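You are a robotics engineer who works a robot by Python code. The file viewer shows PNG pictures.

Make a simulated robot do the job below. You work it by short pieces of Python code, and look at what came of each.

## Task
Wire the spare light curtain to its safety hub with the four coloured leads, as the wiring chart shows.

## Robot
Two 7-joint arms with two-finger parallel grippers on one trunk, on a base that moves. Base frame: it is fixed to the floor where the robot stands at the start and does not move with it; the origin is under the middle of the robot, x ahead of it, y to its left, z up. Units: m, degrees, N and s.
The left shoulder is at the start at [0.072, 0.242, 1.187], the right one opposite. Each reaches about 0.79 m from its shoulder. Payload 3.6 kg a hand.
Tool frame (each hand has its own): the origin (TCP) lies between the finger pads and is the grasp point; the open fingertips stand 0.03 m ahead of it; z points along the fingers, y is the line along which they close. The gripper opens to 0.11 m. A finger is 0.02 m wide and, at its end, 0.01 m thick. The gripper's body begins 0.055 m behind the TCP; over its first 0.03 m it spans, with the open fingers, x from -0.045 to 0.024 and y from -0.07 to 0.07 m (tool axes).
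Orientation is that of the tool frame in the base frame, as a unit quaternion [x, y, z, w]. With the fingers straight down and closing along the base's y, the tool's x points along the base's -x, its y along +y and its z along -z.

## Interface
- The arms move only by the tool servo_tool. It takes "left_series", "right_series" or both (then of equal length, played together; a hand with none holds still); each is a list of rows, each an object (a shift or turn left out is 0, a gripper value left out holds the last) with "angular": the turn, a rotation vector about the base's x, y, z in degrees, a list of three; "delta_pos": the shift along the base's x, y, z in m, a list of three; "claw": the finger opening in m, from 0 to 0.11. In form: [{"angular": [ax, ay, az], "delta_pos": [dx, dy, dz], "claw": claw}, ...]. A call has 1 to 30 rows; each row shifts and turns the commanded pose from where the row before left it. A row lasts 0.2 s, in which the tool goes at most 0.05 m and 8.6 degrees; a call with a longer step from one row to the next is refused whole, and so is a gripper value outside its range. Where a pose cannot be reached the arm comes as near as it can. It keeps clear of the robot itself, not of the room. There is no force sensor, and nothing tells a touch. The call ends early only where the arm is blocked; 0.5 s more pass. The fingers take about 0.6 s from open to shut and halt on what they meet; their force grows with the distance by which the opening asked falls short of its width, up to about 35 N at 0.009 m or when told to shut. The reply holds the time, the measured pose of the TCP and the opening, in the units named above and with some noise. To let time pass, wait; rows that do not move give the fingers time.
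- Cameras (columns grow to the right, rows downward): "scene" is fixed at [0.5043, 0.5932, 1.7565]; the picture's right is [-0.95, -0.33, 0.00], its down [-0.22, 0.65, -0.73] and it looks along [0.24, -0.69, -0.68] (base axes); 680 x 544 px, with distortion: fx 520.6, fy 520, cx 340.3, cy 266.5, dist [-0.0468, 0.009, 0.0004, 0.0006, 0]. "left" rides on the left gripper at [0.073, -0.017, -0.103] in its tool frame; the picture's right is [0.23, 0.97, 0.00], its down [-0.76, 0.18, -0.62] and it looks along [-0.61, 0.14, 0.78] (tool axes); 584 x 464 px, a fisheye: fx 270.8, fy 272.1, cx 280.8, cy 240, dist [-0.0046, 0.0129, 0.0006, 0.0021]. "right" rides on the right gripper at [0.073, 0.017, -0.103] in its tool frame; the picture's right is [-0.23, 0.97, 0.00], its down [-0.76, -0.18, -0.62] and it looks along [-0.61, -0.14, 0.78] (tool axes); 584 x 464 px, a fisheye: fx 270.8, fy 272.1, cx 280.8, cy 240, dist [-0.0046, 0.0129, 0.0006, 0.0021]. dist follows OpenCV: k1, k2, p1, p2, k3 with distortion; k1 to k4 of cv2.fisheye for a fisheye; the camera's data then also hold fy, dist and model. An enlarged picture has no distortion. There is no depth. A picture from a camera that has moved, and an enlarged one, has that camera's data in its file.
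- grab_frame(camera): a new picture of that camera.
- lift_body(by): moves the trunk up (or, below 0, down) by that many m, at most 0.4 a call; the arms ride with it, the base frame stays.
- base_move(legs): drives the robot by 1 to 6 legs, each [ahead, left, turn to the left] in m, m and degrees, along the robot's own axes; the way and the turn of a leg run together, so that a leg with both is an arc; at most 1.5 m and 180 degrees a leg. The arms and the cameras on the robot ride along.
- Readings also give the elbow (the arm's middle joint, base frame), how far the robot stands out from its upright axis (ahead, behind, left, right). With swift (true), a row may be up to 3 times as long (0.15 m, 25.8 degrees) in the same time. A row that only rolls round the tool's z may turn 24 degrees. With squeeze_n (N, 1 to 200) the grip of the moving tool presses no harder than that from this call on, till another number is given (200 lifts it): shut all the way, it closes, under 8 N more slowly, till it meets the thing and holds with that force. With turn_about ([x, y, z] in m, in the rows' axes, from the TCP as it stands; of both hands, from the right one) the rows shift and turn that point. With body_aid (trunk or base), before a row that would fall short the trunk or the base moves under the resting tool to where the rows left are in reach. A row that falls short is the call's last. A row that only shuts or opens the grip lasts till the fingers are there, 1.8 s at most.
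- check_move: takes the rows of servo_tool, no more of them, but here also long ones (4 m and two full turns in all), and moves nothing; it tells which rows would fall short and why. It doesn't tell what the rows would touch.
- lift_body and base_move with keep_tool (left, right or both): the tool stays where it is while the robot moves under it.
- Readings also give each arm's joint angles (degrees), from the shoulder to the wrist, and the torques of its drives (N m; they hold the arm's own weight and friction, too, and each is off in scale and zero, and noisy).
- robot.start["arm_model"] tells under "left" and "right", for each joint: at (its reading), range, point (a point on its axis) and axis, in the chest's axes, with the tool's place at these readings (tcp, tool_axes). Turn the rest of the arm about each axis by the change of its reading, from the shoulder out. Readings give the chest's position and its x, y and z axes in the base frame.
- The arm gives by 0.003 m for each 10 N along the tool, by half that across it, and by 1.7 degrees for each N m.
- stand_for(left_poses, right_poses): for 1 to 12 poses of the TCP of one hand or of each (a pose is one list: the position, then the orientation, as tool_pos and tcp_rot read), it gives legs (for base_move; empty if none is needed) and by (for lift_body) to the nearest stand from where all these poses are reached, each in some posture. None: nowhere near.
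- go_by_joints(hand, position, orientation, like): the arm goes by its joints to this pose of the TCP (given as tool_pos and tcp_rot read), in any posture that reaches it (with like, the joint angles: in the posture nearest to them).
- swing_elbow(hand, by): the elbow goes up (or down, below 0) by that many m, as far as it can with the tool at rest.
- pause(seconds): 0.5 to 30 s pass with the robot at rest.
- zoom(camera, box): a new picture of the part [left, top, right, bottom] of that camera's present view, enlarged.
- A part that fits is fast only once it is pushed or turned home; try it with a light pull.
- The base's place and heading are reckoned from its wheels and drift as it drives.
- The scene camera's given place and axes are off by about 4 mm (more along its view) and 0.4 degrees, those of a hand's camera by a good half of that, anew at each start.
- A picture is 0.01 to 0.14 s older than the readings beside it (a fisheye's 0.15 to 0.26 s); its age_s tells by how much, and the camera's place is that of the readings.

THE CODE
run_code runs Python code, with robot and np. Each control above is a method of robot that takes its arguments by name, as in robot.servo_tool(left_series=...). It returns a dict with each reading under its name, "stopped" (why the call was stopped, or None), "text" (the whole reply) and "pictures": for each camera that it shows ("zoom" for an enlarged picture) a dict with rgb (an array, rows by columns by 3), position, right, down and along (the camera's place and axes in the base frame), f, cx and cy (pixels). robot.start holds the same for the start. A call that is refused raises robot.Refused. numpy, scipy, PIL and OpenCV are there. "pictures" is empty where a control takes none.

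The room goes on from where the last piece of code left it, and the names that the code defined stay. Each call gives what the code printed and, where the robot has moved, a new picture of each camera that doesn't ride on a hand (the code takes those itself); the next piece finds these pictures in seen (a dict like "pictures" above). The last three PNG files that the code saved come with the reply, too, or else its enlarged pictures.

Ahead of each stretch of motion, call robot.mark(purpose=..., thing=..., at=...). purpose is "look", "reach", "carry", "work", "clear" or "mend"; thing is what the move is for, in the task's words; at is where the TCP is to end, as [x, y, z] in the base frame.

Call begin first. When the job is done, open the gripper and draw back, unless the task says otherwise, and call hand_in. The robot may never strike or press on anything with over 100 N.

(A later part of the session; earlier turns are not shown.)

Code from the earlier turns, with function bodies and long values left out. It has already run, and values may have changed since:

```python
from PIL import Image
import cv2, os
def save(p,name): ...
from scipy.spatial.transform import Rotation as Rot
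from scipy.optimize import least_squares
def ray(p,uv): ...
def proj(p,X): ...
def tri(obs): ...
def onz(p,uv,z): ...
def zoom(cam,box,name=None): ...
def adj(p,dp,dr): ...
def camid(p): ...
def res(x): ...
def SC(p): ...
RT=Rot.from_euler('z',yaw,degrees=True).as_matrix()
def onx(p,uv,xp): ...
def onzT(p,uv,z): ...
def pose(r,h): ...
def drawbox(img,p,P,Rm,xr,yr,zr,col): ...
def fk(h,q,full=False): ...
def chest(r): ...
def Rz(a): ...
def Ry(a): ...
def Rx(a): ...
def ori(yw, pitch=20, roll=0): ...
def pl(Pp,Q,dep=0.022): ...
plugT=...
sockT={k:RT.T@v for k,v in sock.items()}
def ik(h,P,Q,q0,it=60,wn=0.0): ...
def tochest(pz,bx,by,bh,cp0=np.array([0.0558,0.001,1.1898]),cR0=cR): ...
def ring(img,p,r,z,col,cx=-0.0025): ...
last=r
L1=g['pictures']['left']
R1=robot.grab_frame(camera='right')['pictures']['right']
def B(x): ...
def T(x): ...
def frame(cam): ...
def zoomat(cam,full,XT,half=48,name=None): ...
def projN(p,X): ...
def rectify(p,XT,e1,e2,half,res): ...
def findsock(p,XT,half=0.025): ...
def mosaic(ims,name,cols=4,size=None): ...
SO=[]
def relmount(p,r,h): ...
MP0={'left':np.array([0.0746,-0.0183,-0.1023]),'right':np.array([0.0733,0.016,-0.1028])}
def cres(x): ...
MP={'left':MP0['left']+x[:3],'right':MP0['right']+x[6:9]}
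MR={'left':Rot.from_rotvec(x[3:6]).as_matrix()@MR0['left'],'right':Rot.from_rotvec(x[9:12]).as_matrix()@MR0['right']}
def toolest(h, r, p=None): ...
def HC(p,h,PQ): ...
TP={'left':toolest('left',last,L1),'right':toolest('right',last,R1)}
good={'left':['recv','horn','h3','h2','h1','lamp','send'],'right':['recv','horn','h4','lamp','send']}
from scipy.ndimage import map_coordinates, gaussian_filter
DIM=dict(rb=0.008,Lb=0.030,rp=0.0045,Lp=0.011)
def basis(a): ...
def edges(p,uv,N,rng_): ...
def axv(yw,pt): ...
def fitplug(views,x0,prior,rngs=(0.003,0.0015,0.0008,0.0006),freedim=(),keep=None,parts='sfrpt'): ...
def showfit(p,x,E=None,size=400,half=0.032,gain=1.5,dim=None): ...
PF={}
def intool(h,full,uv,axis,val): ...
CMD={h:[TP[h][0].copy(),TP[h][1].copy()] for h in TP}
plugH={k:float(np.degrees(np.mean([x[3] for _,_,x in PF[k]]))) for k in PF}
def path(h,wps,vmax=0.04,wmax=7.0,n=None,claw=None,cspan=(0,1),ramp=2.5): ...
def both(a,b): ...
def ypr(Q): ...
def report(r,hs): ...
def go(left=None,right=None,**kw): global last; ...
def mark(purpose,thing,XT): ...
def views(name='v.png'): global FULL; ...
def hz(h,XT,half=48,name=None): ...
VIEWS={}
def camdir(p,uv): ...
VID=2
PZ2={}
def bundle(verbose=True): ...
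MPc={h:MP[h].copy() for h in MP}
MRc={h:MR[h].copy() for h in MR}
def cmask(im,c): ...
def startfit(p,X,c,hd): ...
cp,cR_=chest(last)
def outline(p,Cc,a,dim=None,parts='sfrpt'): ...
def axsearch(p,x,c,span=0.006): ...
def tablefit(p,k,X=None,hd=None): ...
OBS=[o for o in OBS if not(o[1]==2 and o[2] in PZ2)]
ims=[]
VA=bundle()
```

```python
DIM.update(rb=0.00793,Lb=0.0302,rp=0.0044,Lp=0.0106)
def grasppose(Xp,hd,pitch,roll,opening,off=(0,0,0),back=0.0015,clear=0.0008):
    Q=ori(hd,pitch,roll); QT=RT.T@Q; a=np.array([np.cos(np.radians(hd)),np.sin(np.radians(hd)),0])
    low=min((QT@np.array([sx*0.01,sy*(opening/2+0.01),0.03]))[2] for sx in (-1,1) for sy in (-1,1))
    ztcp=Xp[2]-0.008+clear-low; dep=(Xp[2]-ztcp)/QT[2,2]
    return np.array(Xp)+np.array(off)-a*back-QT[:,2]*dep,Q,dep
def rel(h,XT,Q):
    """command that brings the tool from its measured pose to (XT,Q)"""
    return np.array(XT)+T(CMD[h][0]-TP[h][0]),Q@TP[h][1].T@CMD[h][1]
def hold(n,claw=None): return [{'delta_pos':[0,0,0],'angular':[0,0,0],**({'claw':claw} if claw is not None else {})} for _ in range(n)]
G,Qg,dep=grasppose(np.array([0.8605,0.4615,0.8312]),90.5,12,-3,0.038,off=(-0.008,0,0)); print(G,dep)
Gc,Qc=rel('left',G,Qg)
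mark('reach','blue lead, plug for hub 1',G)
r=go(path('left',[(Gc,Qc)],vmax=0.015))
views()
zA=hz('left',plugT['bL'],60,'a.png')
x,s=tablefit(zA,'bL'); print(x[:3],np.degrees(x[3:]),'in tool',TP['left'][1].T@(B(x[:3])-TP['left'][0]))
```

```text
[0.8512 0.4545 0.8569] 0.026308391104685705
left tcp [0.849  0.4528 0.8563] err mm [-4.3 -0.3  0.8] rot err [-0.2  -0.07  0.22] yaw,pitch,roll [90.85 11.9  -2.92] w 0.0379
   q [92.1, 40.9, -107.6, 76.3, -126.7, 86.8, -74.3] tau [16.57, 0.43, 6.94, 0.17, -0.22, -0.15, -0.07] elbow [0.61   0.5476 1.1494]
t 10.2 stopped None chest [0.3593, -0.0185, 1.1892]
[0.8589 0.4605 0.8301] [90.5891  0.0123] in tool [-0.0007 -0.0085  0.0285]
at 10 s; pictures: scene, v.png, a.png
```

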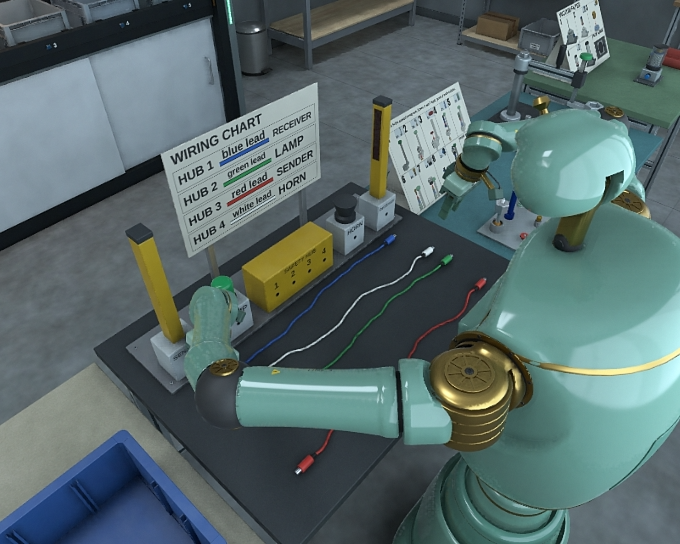

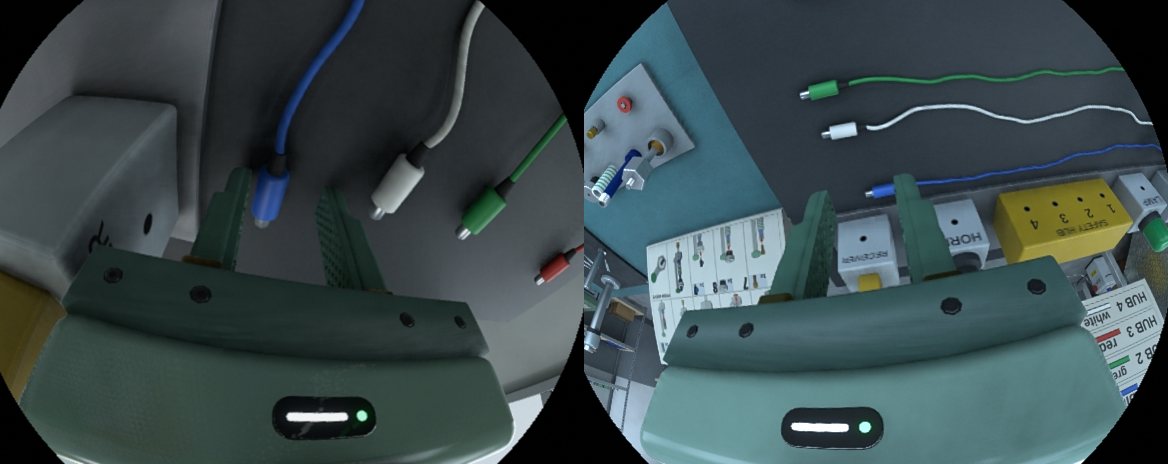

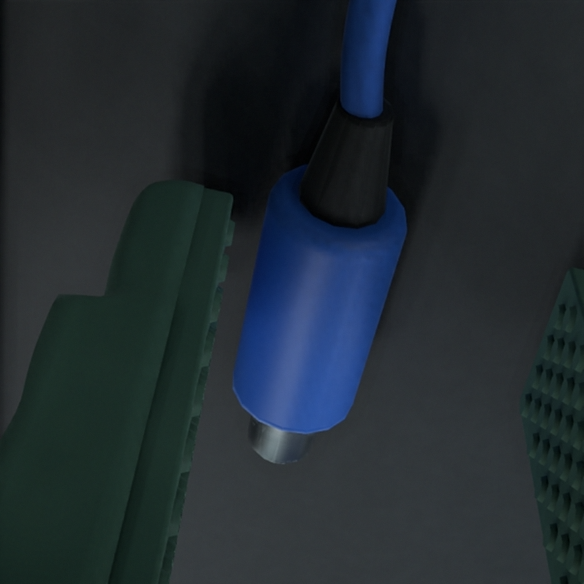

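```python
def resect(h,obsl,PQ,sp=0.002,sr=0.15):
    """tool pose from known points: obsl = [(X table frame, dir in camera)]"""
    P,Q=PQ
    def f(x):
        Q2=Rot.from_rotvec(x[3:]).as_matrix()@Q; o=P+x[:3]+Q2@MP[h]; A=Q2@MR[h]; r=[]
        for X,d in obsl:
            c=A.T@(B(X)-o); n_=np.linalg.norm(c); r+=list((c-d*n_)/(0.00015+0.0003*n_))
        return np.r_[r,x[:3]/sp,x[3:]/np.radians(sr)]
    s=least_squares(f,np.zeros(6),x_scale=1e-3,loss='soft_l1',f_scale=2)
    print('resect',h,np.round(T(s.x[:3])*1000,2),np.round(np.degrees(T(s.x[3:])),2),'cost',round(s.cost,1),len(obsl))
    return P+s.x[:3],Rot.from_rotvec(s.x[3:]).as_matrix()@Q
ol=[];ims=[]
for k in ('bL','wL','gL'):
    p=hz('left',plugT[k],55); x,s=tablefit(p,k); print(k,x[:3]-plugT[k]); ims.append(showfit(p,x,size=380)); ol.append((plugT[k],camdir(p,projN(p,B(x[:3])))))
p=hz('left',sockT['send']); uv,dia,im=findsock(p,sockT['send']); print(dia); ims.append(im); ol.append((sockT['send'],camdir(p,uv)))
mosaic(ims,'a.png')
PQ=resect('left',ol,TP['left']); print(T(PQ[0]),'cmd',T(CMD['left'][0]),'plug in tool',PQ[1].T@(B(plugT['bL'])-PQ[0]))
print(T(toolest('left',last)[0]),T(FULL['left']['position']-PQ[1]@MP0['left']))
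cp,cR_=chest(last);print(T(cp+cR_@fk('left',last['left_joint angles'])[0]))
```

```text
bL [-0.0015 -0.0011 -0.0008]
wL [-0.0006  0.0062 -0.0008]
gL [-0.0012 -0.0008 -0.0013]
9.939989369785495
resect left [ 1.2  -0.09  1.78] [ 0.04 -0.13 -0.13] cost 96.0 4
[0.8502 0.4537 0.8591] cmd [0.8533 0.4531 0.8555] plug in tool [-0.0016 -0.0086  0.0297]
[0.849  0.4528 0.8563] [0.8492 0.4547 0.8584]
[0.8512 0.4533 0.8561]
at 10 s; pictures: a.png
```

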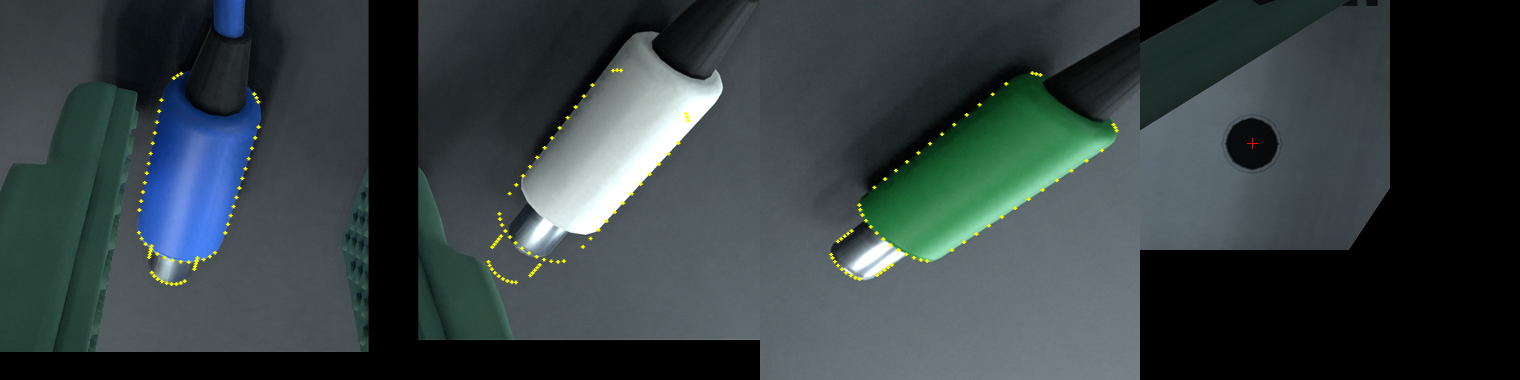

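```python
def axsearch(p,x,c,span=0.008):
    a=axv(*x[3:5]); m=gaussian_filter(cmask(p['rgb'],c).astype(float),1.0); best=[]
    sc=p['f']/((B(x[:3])-p['position'])@p['along'])*0.0006
    for s_ in np.arange(-span,span,0.0002):
        uv,N,tg=outline(p,B(x[:3])+a*s_,a,parts='f')
        if c=='w': uv=uv[[0,1,2,-3,-2,-1]];N=N[[0,1,2,-3,-2,-1]]
        i_=uv-N*sc;o_=uv+N*sc
        best.append(((map_coordinates(m,i_[:,::-1].T,order=1)-map_coordinates(m,o_[:,::-1].T,order=1)).sum(),s_))
    best=np.array(best); s0=best[best[:,0].argmax(),1]; w=np.maximum(best[:,0]-0.7*best[:,0].max(),0)*(np.abs(best[:,1]-s0)<0.0015)
    x=np.array(x); x[:3]+=T(a)*(w@best[:,1])/w.sum(); return x
p=hz('left',plugT['wL'],55); x,s=tablefit(p,'wL'); print(x[:3]-plugT['wL']); Image.fromarray(showfit(p,x)).save('a.png')
ol[1]=(plugT['wL'],camdir(p,projN(p,B(x[:3]))))
PQ=resect('left',ol,TP['left']); print(T(PQ[0]),'cmd',T(CMD['left'][0]),'plug in tool',PQ[1].T@(B(plugT['bL'])-PQ[0]))
```

```text
code25:11: RuntimeWarning: invalid value encountered in divide
  x=np.array(x); x[:3]+=T(a)*(w@best[:,1])/w.sum(); return x
Traceback (most recent call last):
  File "code25", line 12, in <module>
    p=hz('left',plugT['wL'],55); x,s=tablefit(p,'wL'); print(x[:3]-plugT['wL']); Image.fromarray(showfit(p,x)).save('a.png')
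                                     ~~~~~~~~^^^^^^^^
  File "code22", line 37, in tablefit
    x,E,s=fitplug([p],x,[0.01,0.01,0.01,0.05,0.002],parts='sfr',rngs=(0.0008,0.0005))
          ~~~~~~~^^^^^^^^^^^^^^^^^^^^^^^^^^^^^^^^^^^^^^^^^^^^^^^^^^^^^^^^^^^^^^^^^^^^
  File "code16", line 87, in fitplug
    uv,N,tg=outline(p,B(x[:3]),axv(*x[3:5]),dm(x),parts); e,g=edges(p,uv,N,max(rg_*sc,2.5))
                                                              ~~~~~^^^^^^^^^^^^^^^^^^^^^^^^
  File "code16", line 69, in edges
    g=p['_g']; s_=np.arange(-rng_,rng_+0.01,0.25); Pn=uv[:,None]+s_[None,:,None]*N[:,None]
                  ~~~~~~~~~^^^^^^^^^^^^^^^^^^^^^^
ValueError: arange: cannot compute length
at 10 s; pictures: 097_zoom.png
```

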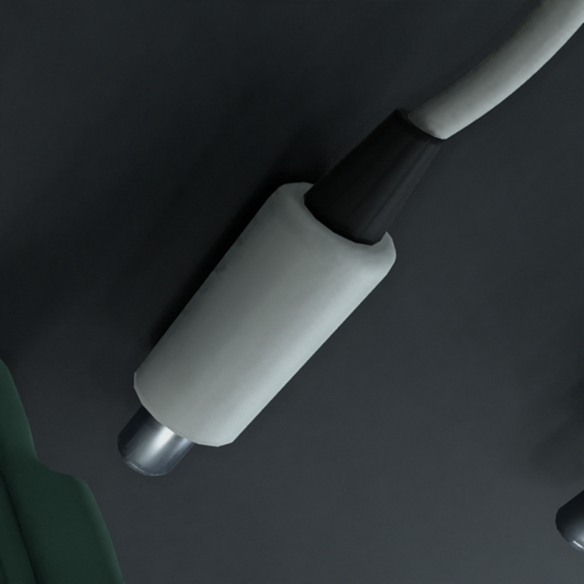

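```python
def samp(p,uv):
    if '_g' not in p: p['_g']=gaussian_filter(p['rgb'].astype(np.float32),(0.8,0.8,0))
    return np.stack([map_coordinates(p['_g'][...,c],uv[:,::-1].T,order=1,mode='nearest') for c in range(3)],-1)
def axsearch(p,x,c,span=0.008,parts='frt'):
    a=axv(*x[3:5]); best=[]
    sc=p['f']/((B(x[:3])-p['position'])@p['along'])*0.0004
    for s_ in np.arange(-span,span,0.0002):
        uv,N,tg=outline(p,B(x[:3])+a*s_,a,parts=parts)
        d=np.linalg.norm(samp(p,uv-N*sc)-samp(p,uv+N*sc),axis=1); best.append((np.sqrt(d).sum(),s_))
    best=np.array(best); s0=best[best[:,0].argmax(),1]
    x=np.array(x); x[:3]+=T(a)*s0; return x
def cmask(im,c):
    f_=im.astype(float); s_=f_.sum(2)+30
    if c=='r': return (f_[...,0]-f_[...,1])/s_>0.12
    if c=='g': return ((f_[...,1]-f_[...,0])/s_>0.14)&((f_[...,1]-f_[...,2])/s_>0.10)
    if c=='b': return ((f_[...,2]-f_[...,0])/s_>0.2)&((f_[...,2]-f_[...,1])/s_>0.12)
    mx=np.percentile(f_.min(2),99); bg=np.median(f_.min(2)); return f_.min(2)>bg+0.3*(mx-bg)
x,s=tablefit(p,'wL'); print(x[:3]-plugT['wL']); Image.fromarray(showfit(p,x)).save('a.png')
ol[1]=(plugT['wL'],camdir(p,projN(p,B(x[:3]))))
PQ=resect('left',ol,TP['left']); print(T(PQ[0]),'cmd',T(CMD['left'][0]),'plug in tool',PQ[1].T@(B(plugT['bL'])-PQ[0]))
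```

```text
[-0.0012 -0.0008 -0.0011]
resect left [1.49 0.55 1.45] [ 0.    0.03 -0.04] cost 0.6 4
[0.8505 0.4543 0.8588] cmd [0.8533 0.4531 0.8555] plug in tool [-0.0011 -0.0084  0.0292]
at 10 s; pictures: a.png
```

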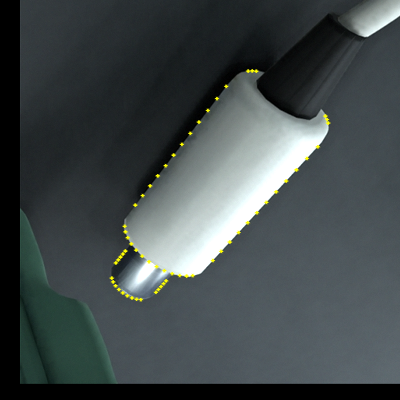

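```python
mark('reach','blue lead, plug for hub 1',G)
rows=[{'delta_pos':[0,0,-0.0022],'claw':0.033},{'delta_pos':[0,0,0],'claw':0.026},{'delta_pos':[0,0,0],'claw':0.019},{'delta_pos':[0,0,0],'claw':0.0}]
r=go(rows)
views()
zA=hz('left',T(TP['left'][0]+TP['left'][1]@np.array([-0.005,0,0.028])),55,'a.png')
```

```text
left tcp [0.8505 0.4511 0.8541] err mm [-2.8 -2.1  0.8] rot err [-0.13  0.02  0.24] yaw,pitch,roll [90.85 11.96 -2.83] w 0.0144
   q [91.8, 40.8, -107.6, 76.1, -126.7, 86.7, -74.2] tau [16.5, -0.33, 7.12, -0.06, -0.19, -0.11, -0.07] elbow [0.6076 0.546  1.1502]
t 11.6 stopped None chest [0.3592, -0.0185, 1.1892]
at 12 s; pictures: scene, v.png, a.png
```

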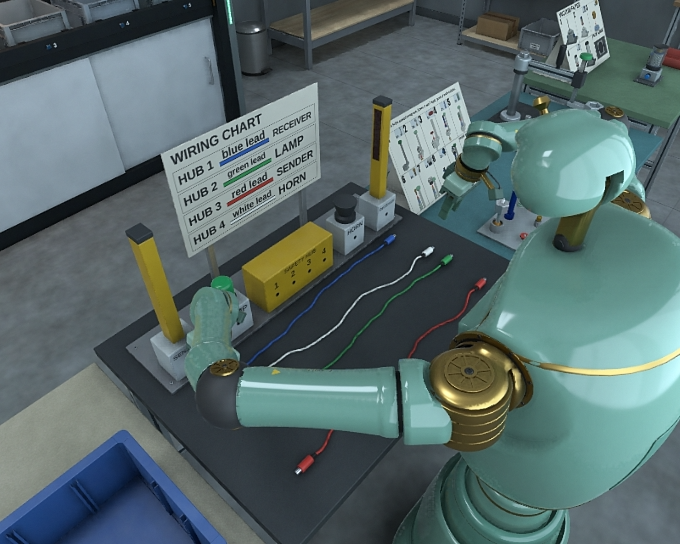

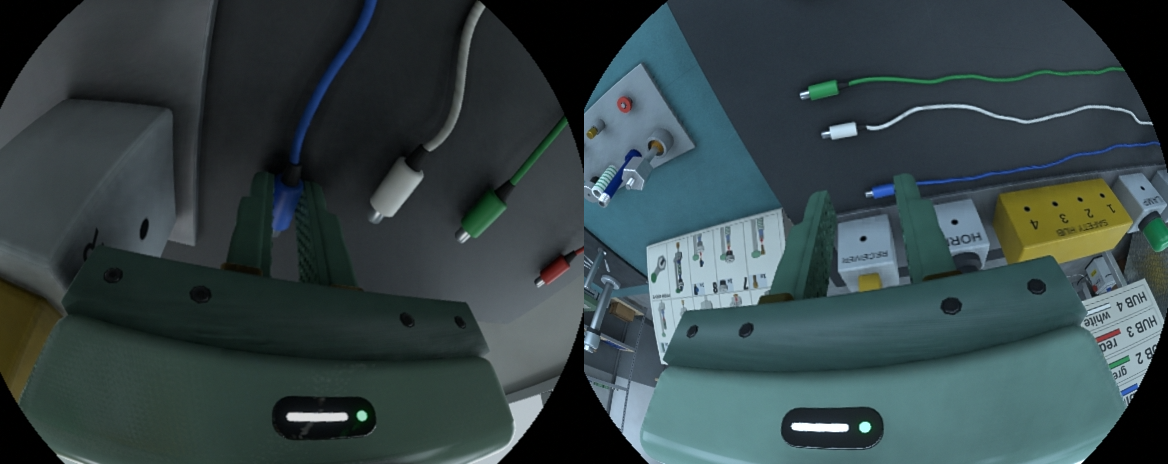

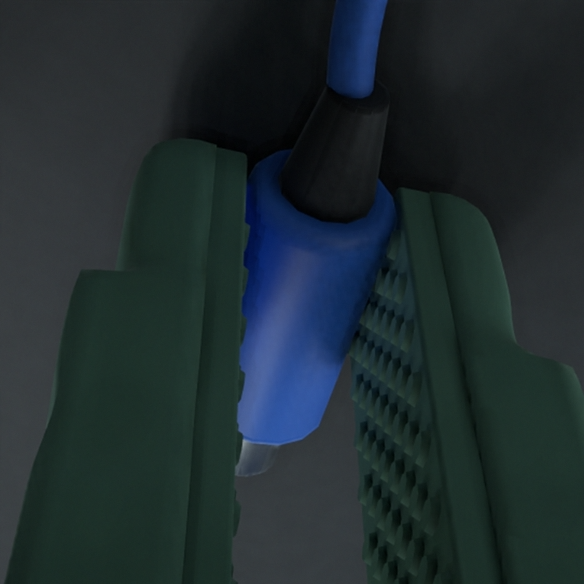

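```python
def seesock(h,k,show=None):
    p=hz(h,sockT[k]); uv,dia,im=findsock(p,sockT[k])
    if show is not None: show.append(im)
    if uv is None or not 9.3<dia<10.4: print('socket',k,'not clear',dia); return []
    return [(sockT[k],camdir(p,uv))]
def seeplug(h,k,show=None):
    p=hz(h,plugT[k],55); x,s=tablefit(p,k)
    if show is not None: show.append(showfit(p,x,size=250))
    return [(plugT[k],camdir(p,projN(p,B(x[:3]))))]
ims=[]; TP['left']=resect('left',seeplug('left','wL',ims)+seeplug('left','gL',ims)+seesock('left','send',ims),TP['left'])
def fingerfree(p,grow=5):
    f_=gaussian_filter(p['rgb'].astype(float),(1.5,1.5,0)); s_=f_.sum(2)+10
    gr=(f_[...,1]-f_[...,0])/s_; gb=(f_[...,1]-f_[...,2])/s_
    return gr,gb
def fingermask(h,p,w,PQ=None):
    P,Q=PQ or TP[h]; m=np.zeros(p['rgb'].shape[:2],np.uint8)
    for sy in (-1,1):
        pts_=[P+Q@np.array([sx*wx,sy*y,z]) for sx in (-1,1) for y in (w/2-0.0002,w/2+0.012) for z,wx in ((0.0303,0.0103),(-0.05,0.0135))]
        cv2.fillConvexPoly(m,cv2.convexHull(np.round(projN(p,np.array(pts_))).astype(np.int32)),1)
    return cv2.dilate(m,np.ones((9,9),np.uint8))
def keeper(m):
    def f(t,q):
        u,v=int(round(q[0])),int(round(q[1])); return 0<=u<m.shape[1] and 0<=v<m.shape[0] and not m[v,u]
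    return f
pA=HC(zA,'left',TP['left']); m=fingermask('left',pA,0.0144)
P,Q=TP['left']; x0=np.r_[T(P+Q@np.array([-0.001,0,0.027])),np.radians(90.8),0]; x0[2]=0.831
x0=axsearch(pA,x0,'b',0.004)
x,E,s=fitplug([pA],x0,[0.002,0.002,0.0003,0.02,0.005],rngs=(0.001,0.0006,0.0004),keep=[keeper(m)])
im=showfit(pA,x,size=500,gain=2.2); ims.append(im)
pm=dict(pA); pm['rgb']=(pA['rgb']*(1-0.6*m[...,None])).astype(np.uint8); ims.append(showfit(pm,x,size=500,gain=2.2)); mosaic(ims,'a.png',3)
print(x[:3],np.degrees(x[3:]),s.cost,E[0][2].sum())
INH={'left':(Q.T@(B(x[:3])-P),Q.T@axv(*x[3:5]))}; print(INH)
zIn=zA
```

```text
resect left [-0.73  1.37  0.4 ] [ 0.   -0.   -0.03] cost 0.4 3
[0.8515 0.4638 0.831 ] [92.3072 -0.0728] 6.920367941713535 14
{'left': (array([-0.0047, -0.0007,  0.0268]), array([-0.9781,  0.0274,  0.2064]))}
at 12 s; pictures: a.png
```

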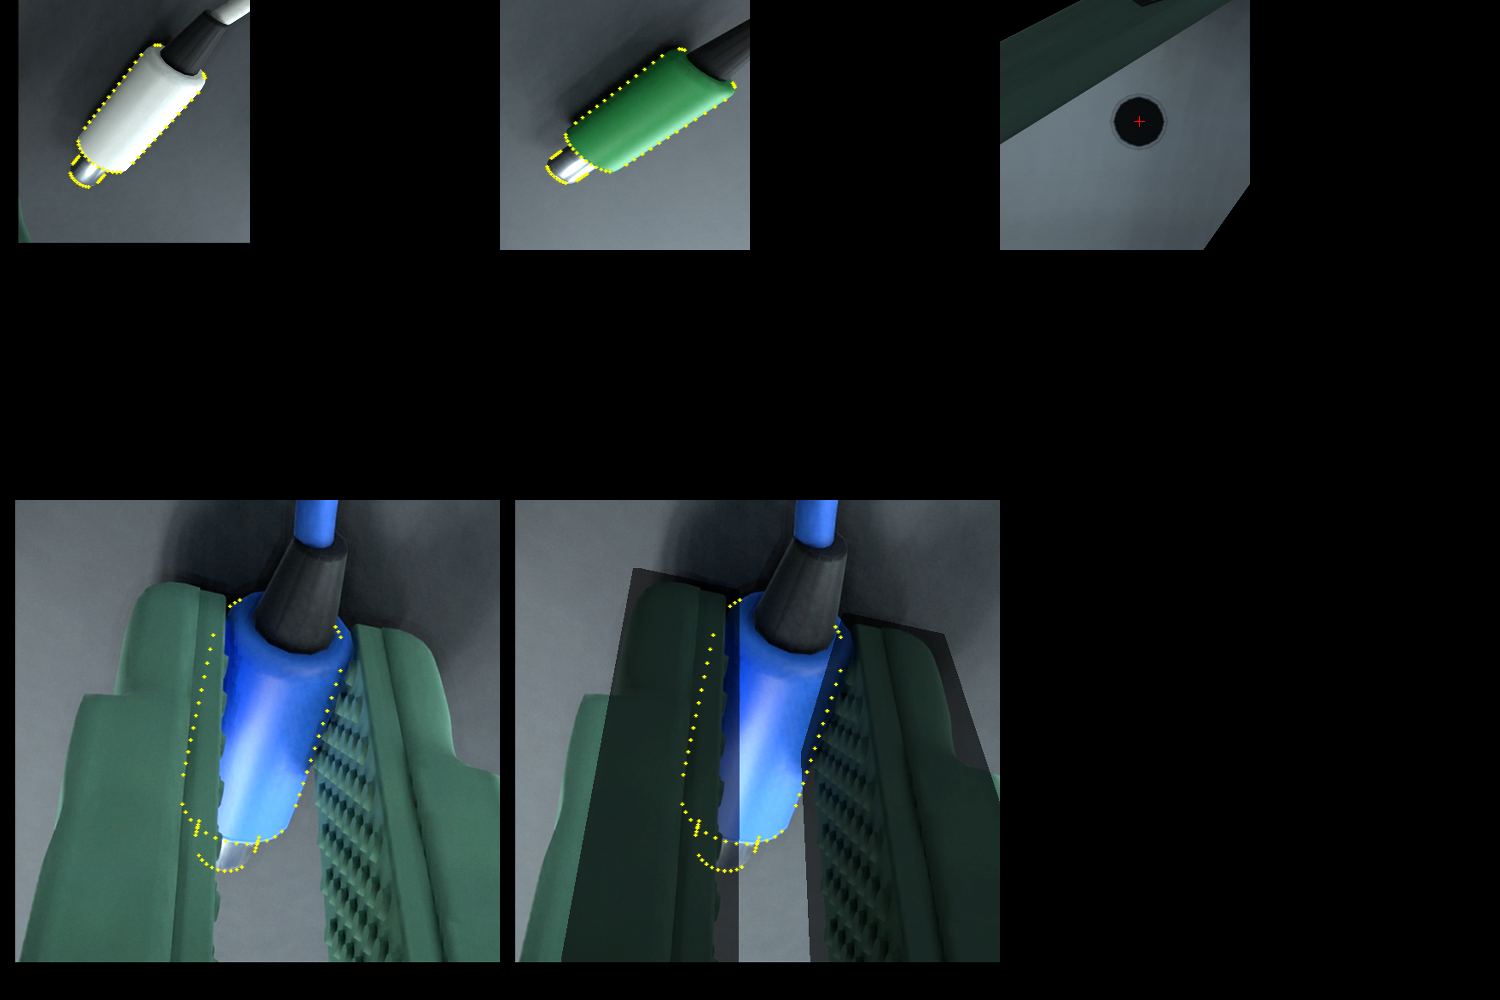

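```python
def fingermask(h,p,w,PQ=None,grow=5):
    P,Q=PQ or TP[h]; m=np.zeros(p['rgb'].shape[:2],np.uint8); sy=-1 if h=='left' else 1
    pts_=[P+Q@np.array([sx*wx,sy*y,z]) for sx in (-1,1) for y in (w/2+0.0001,w/2+0.016) for z,wx in ((0.030,0.010),(-0.05,0.0115))]
    cv2.fillConvexPoly(m,cv2.convexHull(np.round(projN(p,np.array(pts_))).astype(np.int32)),1)
    return cv2.dilate(m,np.ones((grow,grow),np.uint8))
m=fingermask('left',pA,0.0144)
x0=np.r_[T(P+Q@np.array([-0.0045,0,0.0268])),np.radians(90.8),0]
x,E,s=fitplug([pA],x0,[0.0002,0.002,0.0003,0.005,0.005],rngs=(0.0008,0.0005,0.0004),keep=[keeper(m)])
pm=dict(pA); pm['rgb']=(pA['rgb']*(1-0.5*m[...,None])).astype(np.uint8); Image.fromarray(showfit(pm,x,size=500,gain=2.2)).save('a.png')
INH={'left':(Q.T@(B(x[:3])-P),Q.T@axv(*x[3:5]))}; print(INH,s.cost,E[0][2].sum())
SYAW=float(-np.degrees(np.arctan2(sockT['send'][0]-sockT['recv'][0],sockT['send'][1]-sockT['recv'][1]))); print(SYAW)
TIP=DIM['Lb']/2+DIM['Lp']
def holdpose(h,Xc,yw,roll=0,pit=0):
    """TCP pose that puts the held plug's centre at Xc with heading yw, level"""
    c,a=INH[h]; th=np.degrees(np.arctan2(a[2],-a[0])); ps=np.degrees(np.arcsin(a[1]))
    Q=ori(yw-ps,th+pit,roll); return np.array(Xc)-T(Q@c),Q
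Xc=sockT['h1']+np.array([-TIP-0.014,-0.004,0])
w1=holdpose('left',[0.838,0.435,0.880],78,-2); w2=holdpose('left',[0.825,0.31,0.895],28); w3=holdpose('left',Xc,SYAW)
rl=path('left',[rel('left',*w1),rel('left',*w2),rel('left',*w3)],vmax=0.03,wmax=6.5); print(len(rl),w3[0],robot.check_move(left_series=rl)['text'])
```

```text
{'left': (array([-0.0039, -0.0004,  0.0261]), array([-0.9802, -0.0038,  0.1981]))} 20.555658013689367 30
-0.10768316198823878
17 [0.8632 0.2015 0.8978] every row is in reach
at 12 s; pictures: scene, a.png
```

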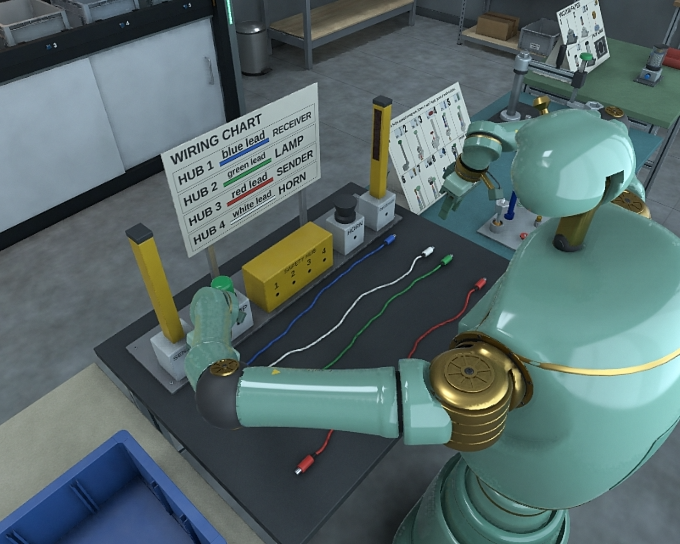

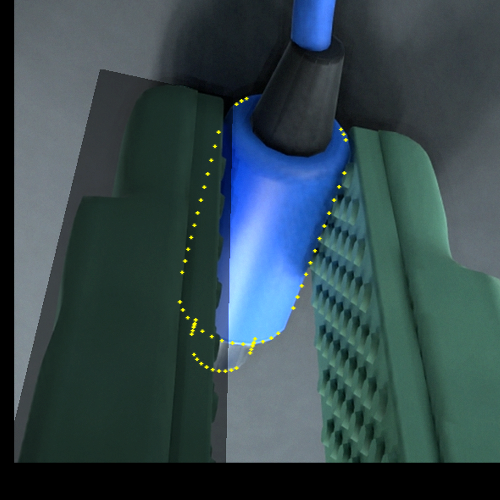

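```python
mark('carry','blue lead, plug to hub 1',w3[0])
r=go(rl)
views()
zA=hz('left',T(TP['left'][0]+TP['left'][1]@np.array([-0.012,0,0.028])),55,'a.png')
zB=hz('right',sockT['h1']+[-0.02,0,0],40,'b.png')
```

```text
left tcp [0.8654 0.1986 0.8953] err mm [-1.4 -2.4  0.3] rot err [-0.11  0.23  0.13] yaw,pitch,roll [ 0.11 11.37 -0.07] w 0.0143
   q [98.0, 15.5, -109.8, 76.0, -117.9, 76.9, -137.7] tau [17.83, 0.05, 7.52, -0.3, -0.22, -0.23, -0.07] elbow [0.6637 0.4178 1.175 ]
t 15.4 stopped None chest [0.3592, -0.0187, 1.1892]
at 15 s; pictures: scene, v.png, a.png, b.png
```

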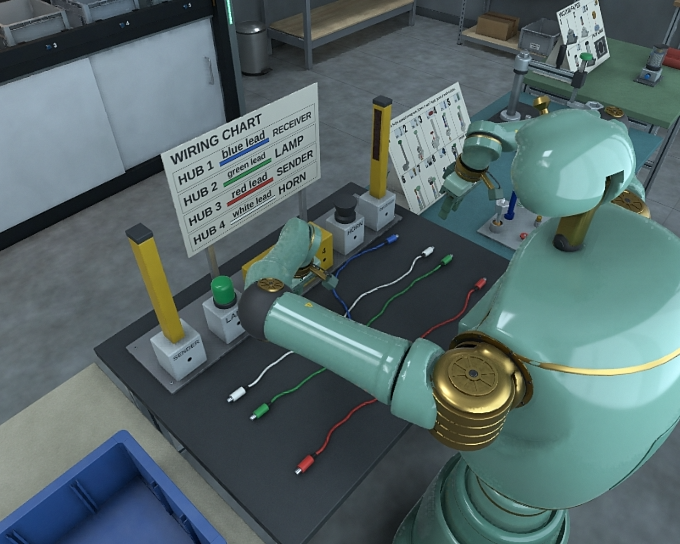

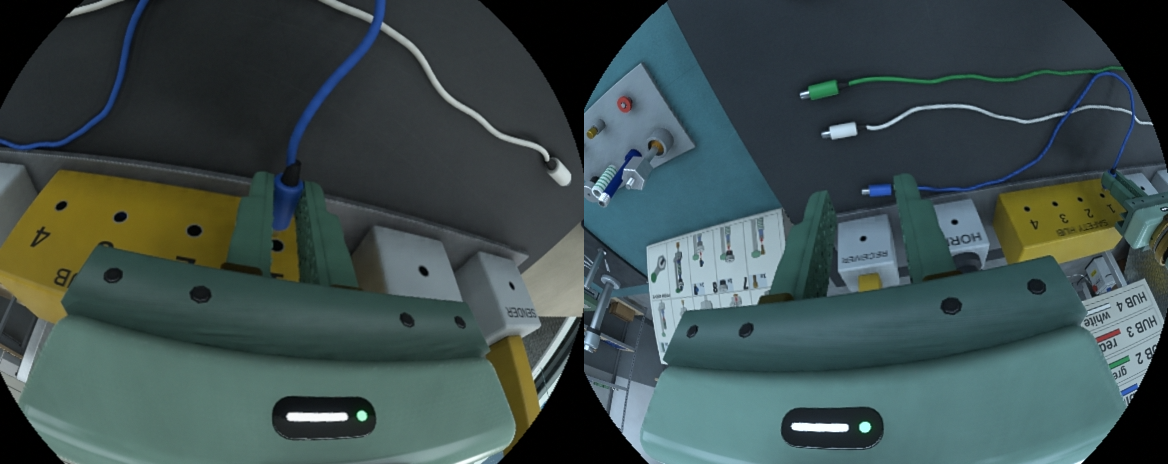

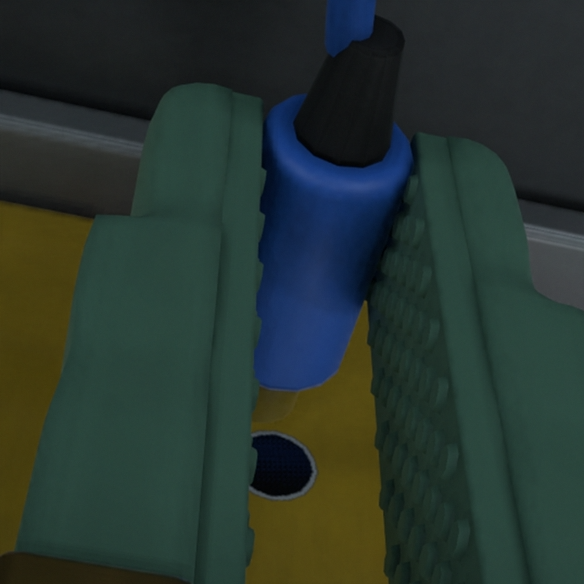

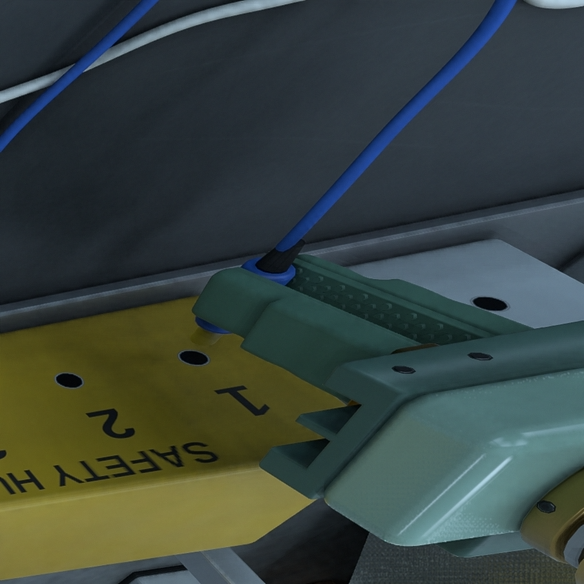

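```python
ims=[]
TP['left']=resect('left',sum([seesock('left',k,ims) for k in ('h4','h3','h2','lamp','send')],[]),TP['left'])
TP['right']=resect('right',sum([seesock('right',k,ims) for k in ('recv','horn','h4','h3','h2','h1')],[]),TP['right'])
mosaic(ims,'c.png',6)
pA=HC(zA,'left',TP['left']); pB=hz('right',sockT['h1']+[-0.03,0,0],20)
P,Q=TP['left']; c,a=INH['left']; aT=T(Q@a)
x0=np.r_[T(P+Q@c),np.arctan2(aT[1],aT[0]),np.arcsin(aT[2])]; print(x0[:3]-sockT['h1'],np.degrees(x0[3:]))
def drawsock(im,p,k,M):
    an=np.linspace(0,2*np.pi,24,endpoint=False)
    uv=projN(p,(sockT[k]+0.0049*np.c_[0*an,np.cos(an),np.sin(an)])@RT.T)
    for q in uv: cv2.circle(im,tuple(np.round((M@np.r_[q,1])*16).astype(int)),18,(255,0,255),-1,cv2.LINE_AA,4)
def showall(p,x,k=None,size=700,half=0.034,gain=2.0,shift=0.01):
    c=projN(p,B(x[:3])+axv(*x[3:5])*shift); sc=p['f']/((B(x[:3])-p['position'])@p['along']); kk=size/(2*half*sc)
    M=np.array([[kk,0,size/2-kk*c[0]],[0,kk,size/2-kk*c[1]]])
    im=np.clip(cv2.warpAffine(p['rgb'],M,(size,size),flags=cv2.INTER_CUBIC).astype(float)*gain,0,255).astype(np.uint8)
    uv,_,_=outline(p,B(x[:3]),axv(*x[3:5]))
    for q in uv: cv2.circle(im,tuple(np.round((M@np.r_[q,1])*16).astype(int)),20,(255,255,0),-1,cv2.LINE_AA,4)
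    if k: drawsock(im,p,k,M)
    return im
mosaic([showall(pA,x0,'h1'),showall(pB,x0,'h1',half=0.05)],'a.png',2)
def warpto(p,q):
    k=q['f']/p['f']; M=np.array([[k,0,q['cx']-k*p['cx']],[0,k,q['cy']-k*p['cy']]]); return cv2.warpAffine(p['rgb'],M,q['rgb'].shape[1::-1],flags=cv2.INTER_CUBIC)
a_=warpto(zIn,zA).astype(float);b_=zA['rgb'].astype(float)
Image.fromarray(np.clip(np.stack([a_[...,2]*2.2,b_[...,2]*2,b_[...,2]*2],-1),0,255).astype(np.uint8)).save('b.png')
```

```text
resect left [-0.09  1.76  1.52] [ 0.1  -0.01  0.06] cost 1.1 5
resect right [-0.34  0.02  0.59] [-0.01 -0.01 -0.04] cost 0.3 6
[-0.0366 -0.0044 -0.0006] [-0.1659 -0.0025]
at 15 s; pictures: c.png, a.png, b.png
```

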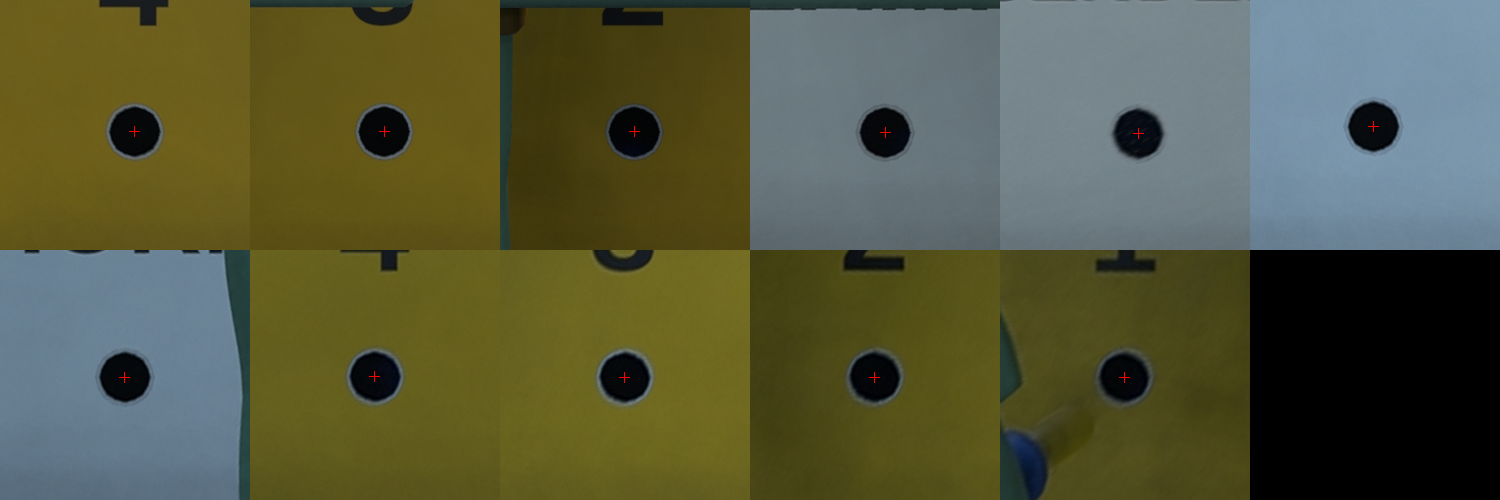

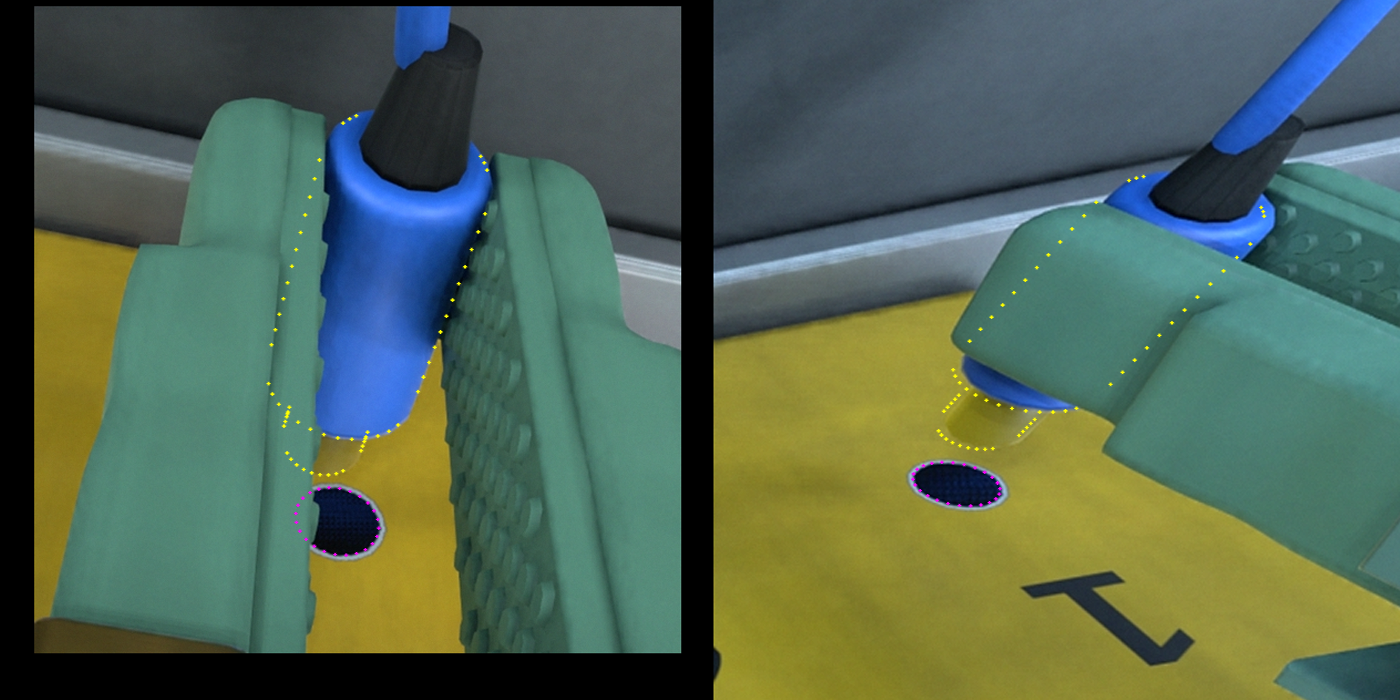

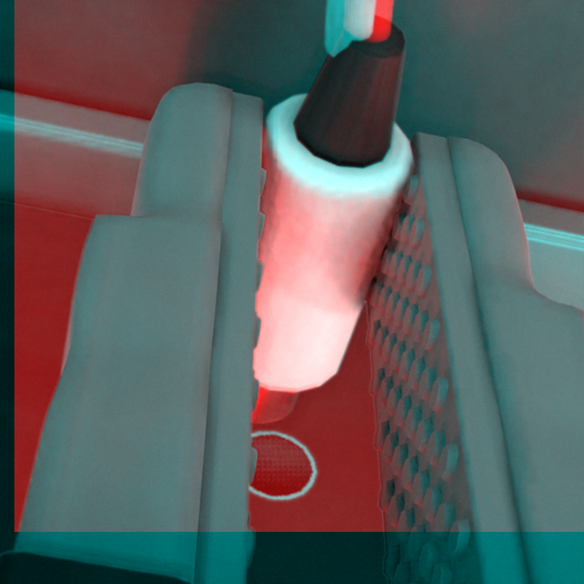

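```python
def fmask(h,p,w,sy,grow=5,inset=0.0001):
    P,Q=TP[h]; m=np.zeros(p['rgb'].shape[:2],np.uint8)
    pts_=[P+Q@np.array([sx*wx,sy*y,z]) for sx in (-1,1) for y in (w/2+inset,w/2+0.011) for z,wx in ((0.030,0.010),(-0.05,0.0115))]
    cv2.fillConvexPoly(m,cv2.convexHull(np.round(projN(p,np.array(pts_))).astype(np.int32)),1)
    return cv2.dilate(m,np.ones((grow,grow),np.uint8))
mA=fmask('left',pA,0.0144,-1,3); mB=fmask('left',pB,0.0144,-1,5)
x,E,s=fitplug([pA,pB],x0,[0.002,0.002,0.002,0.01,0.02],rngs=(0.001,0.0006,0.0004,0.0003),keep=[keeper(mA),keeper(mB)])
print(x[:3]-sockT['h1'],np.degrees(x[3:]),s.cost,[e[2].sum() for e in E]); print('tip',x[:3]+T(axv(*x[3:5]))*TIP-sockT['h1'])
print('sd',np.sqrt(np.diag(np.linalg.inv(s.jac.T@s.jac))))
print('in hand',Q.T@(B(x[:3])-P),Q.T@axv(*x[3:5]))
mosaic([showall(pA,x,'h1'),showall(pB,x,'h1',half=0.04)],'a.png',2)
```

```text
[-0.0376 -0.0044  0.0003] [-0.1343  0.2687] 14.332132624199703 [np.int64(31), np.int64(29)]
tip [-0.0119 -0.0045  0.0004]
sd [0.0001 0.     0.0001 0.0024 0.0037]
in hand [-0.0032 -0.0005  0.025 ] [-0.9811 -0.0032  0.1934]
at 15 s; pictures: a.png
```

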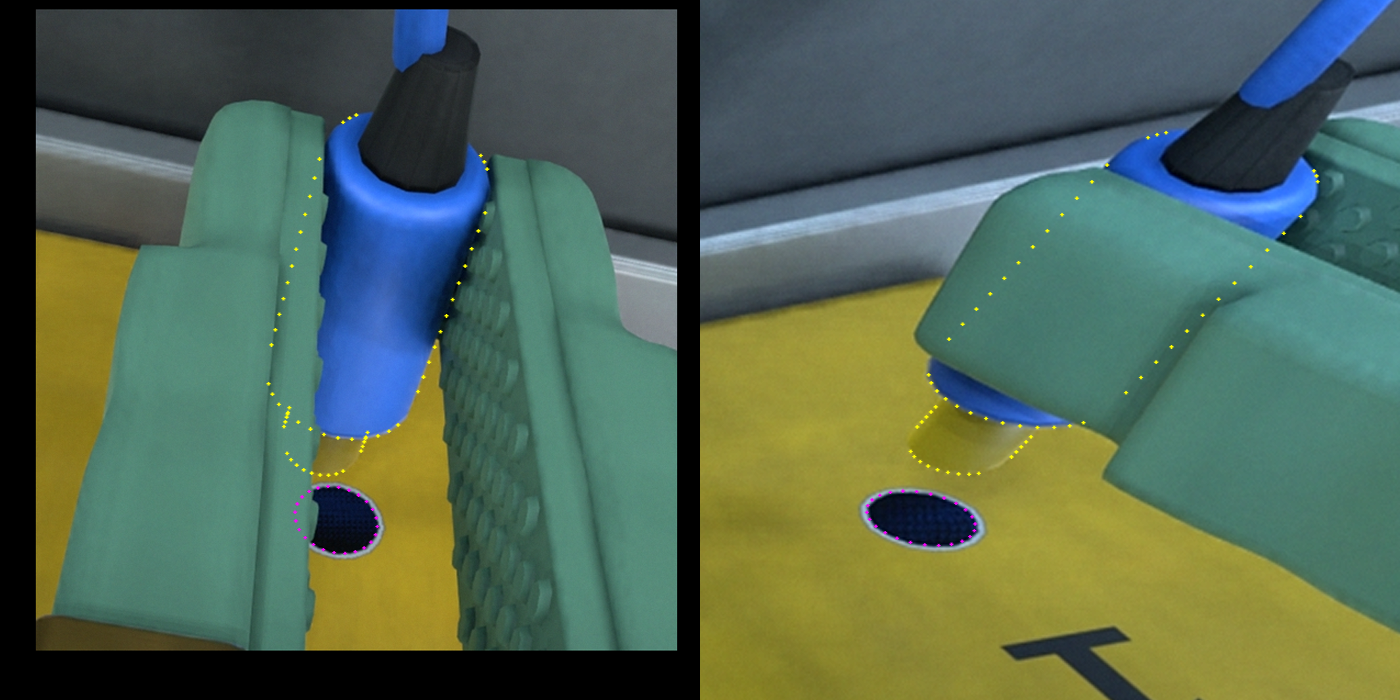

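```python
INH['left']=(Q.T@(B(x[:3])-P),Q.T@axv(*x[3:5]))
def shift(h,d,n=2,claw=None):
    w=np.minimum(np.arange(n)+0.7,np.arange(n)[::-1]+0.7); w=w/w.sum()
    return [{'delta_pos':[float(a) for a in B(d)*wi],**({'claw':claw} if claw is not None else {})} for wi in w]
def plugnow(h):
    P,Q=TP[h]; c,a=INH[h]; aT=T(Q@a); return np.r_[T(P+Q@c),np.arctan2(aT[1],aT[0]),np.arcsin(aT[2])]
def tipoff(x,k): return x[:3]+T(axv(*x[3:5]))*TIP-sockT[k]
d=np.array([-0.002,0,0])-tipoff(x,'h1')
mark('carry','blue lead, plug to hub 1',T(P)+d)
r=go(shift('left',d,3))
views(None)
TP['left']=resect('left',sum([seesock('left',k) for k in ('h4','h3','h2','lamp','send')],[]),TP['left'])
TP['right']=resect('right',sum([seesock('right',k) for k in ('recv','horn','h4','h3','h2')],[]),TP['right'])
x=plugnow('left'); print('tip',tipoff(x,'h1')*1000,np.degrees(x[3:]))
pA=hz('left',x[:3]+[0.01,0,0],55); pB=hz('right',x[:3]+[0.01,0,0],20)
mosaic([showall(pA,x,'h1'),showall(pB,x,'h1',half=0.04)],'a.png',2)
```

```text
left tcp [0.8751 0.2043 0.8959] err mm [-1.6 -1.2  1.3] rot err [-0.11  0.23  0.13] yaw,pitch,roll [ 0.11 11.37 -0.07] w 0.0143
   q [97.7, 15.1, -109.6, 73.3, -116.9, 76.7, -140.2] tau [18.73, -0.94, 7.18, -0.58, -0.14, -0.15, -0.08] elbow [0.667  0.4181 1.1762]
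t 16.3 stopped None chest [0.3592, -0.0186, 1.1892]
resect left [ 0.24 -0.63  0.16] [ 0.01 -0.    0.  ] cost 0.2 5
resect right [-0.41 -0.01  0.43] [-0.01 -0.   -0.01] cost 0.2 5
tip [-2.5606 -1.4743 -0.3129] [-0.1545  0.1999]
at 16 s; pictures: scene, a.png
```

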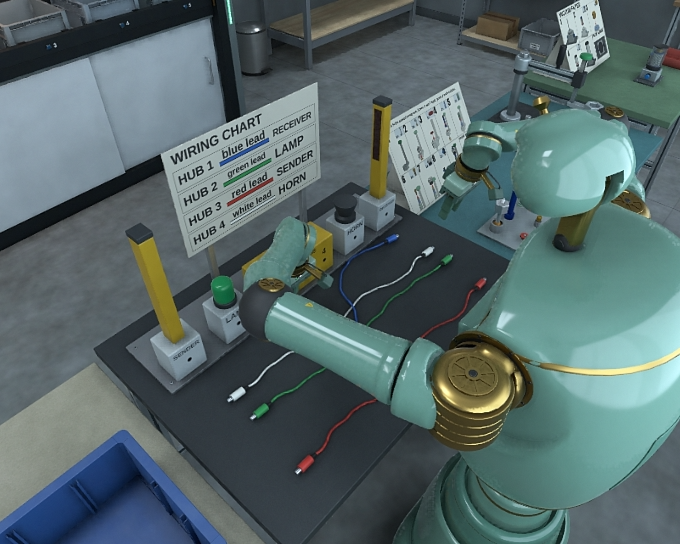

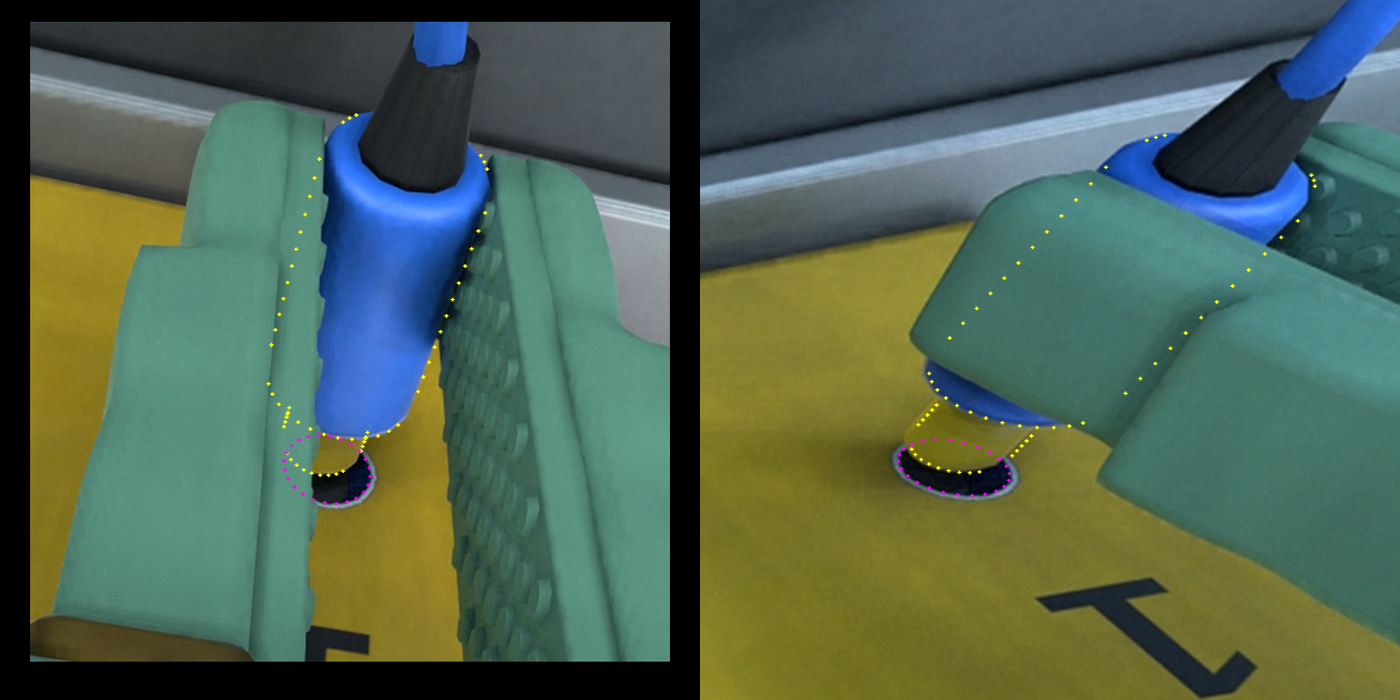

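```python
mA=fmask('left',pA,0.0144,-1,3); mB=fmask('left',pB,0.0144,-1,5)
x,E,s=fitplug([pA,pB],x,[0.002,0.002,0.002,0.01,0.02],rngs=(0.001,0.0006,0.0004,0.0003),keep=[keeper(mA),keeper(mB)])
P,Q=TP['left']; print('tip',tipoff(x,'h1')*1000,np.degrees(x[3:]),s.cost,'in hand',Q.T@(B(x[:3])-P),Q.T@axv(*x[3:5]))
mosaic([showall(pA,x,'h1'),showall(pB,x,'h1',half=0.04)],'a.png',2)
```

```text
tip [-2.1065 -1.4052 -0.8558] [-0.2069  0.215 ] 14.52340596732682 in hand [-0.0035 -0.0004  0.0256] [-0.9812 -0.0042  0.1932]
at 16 s; pictures: a.png
```

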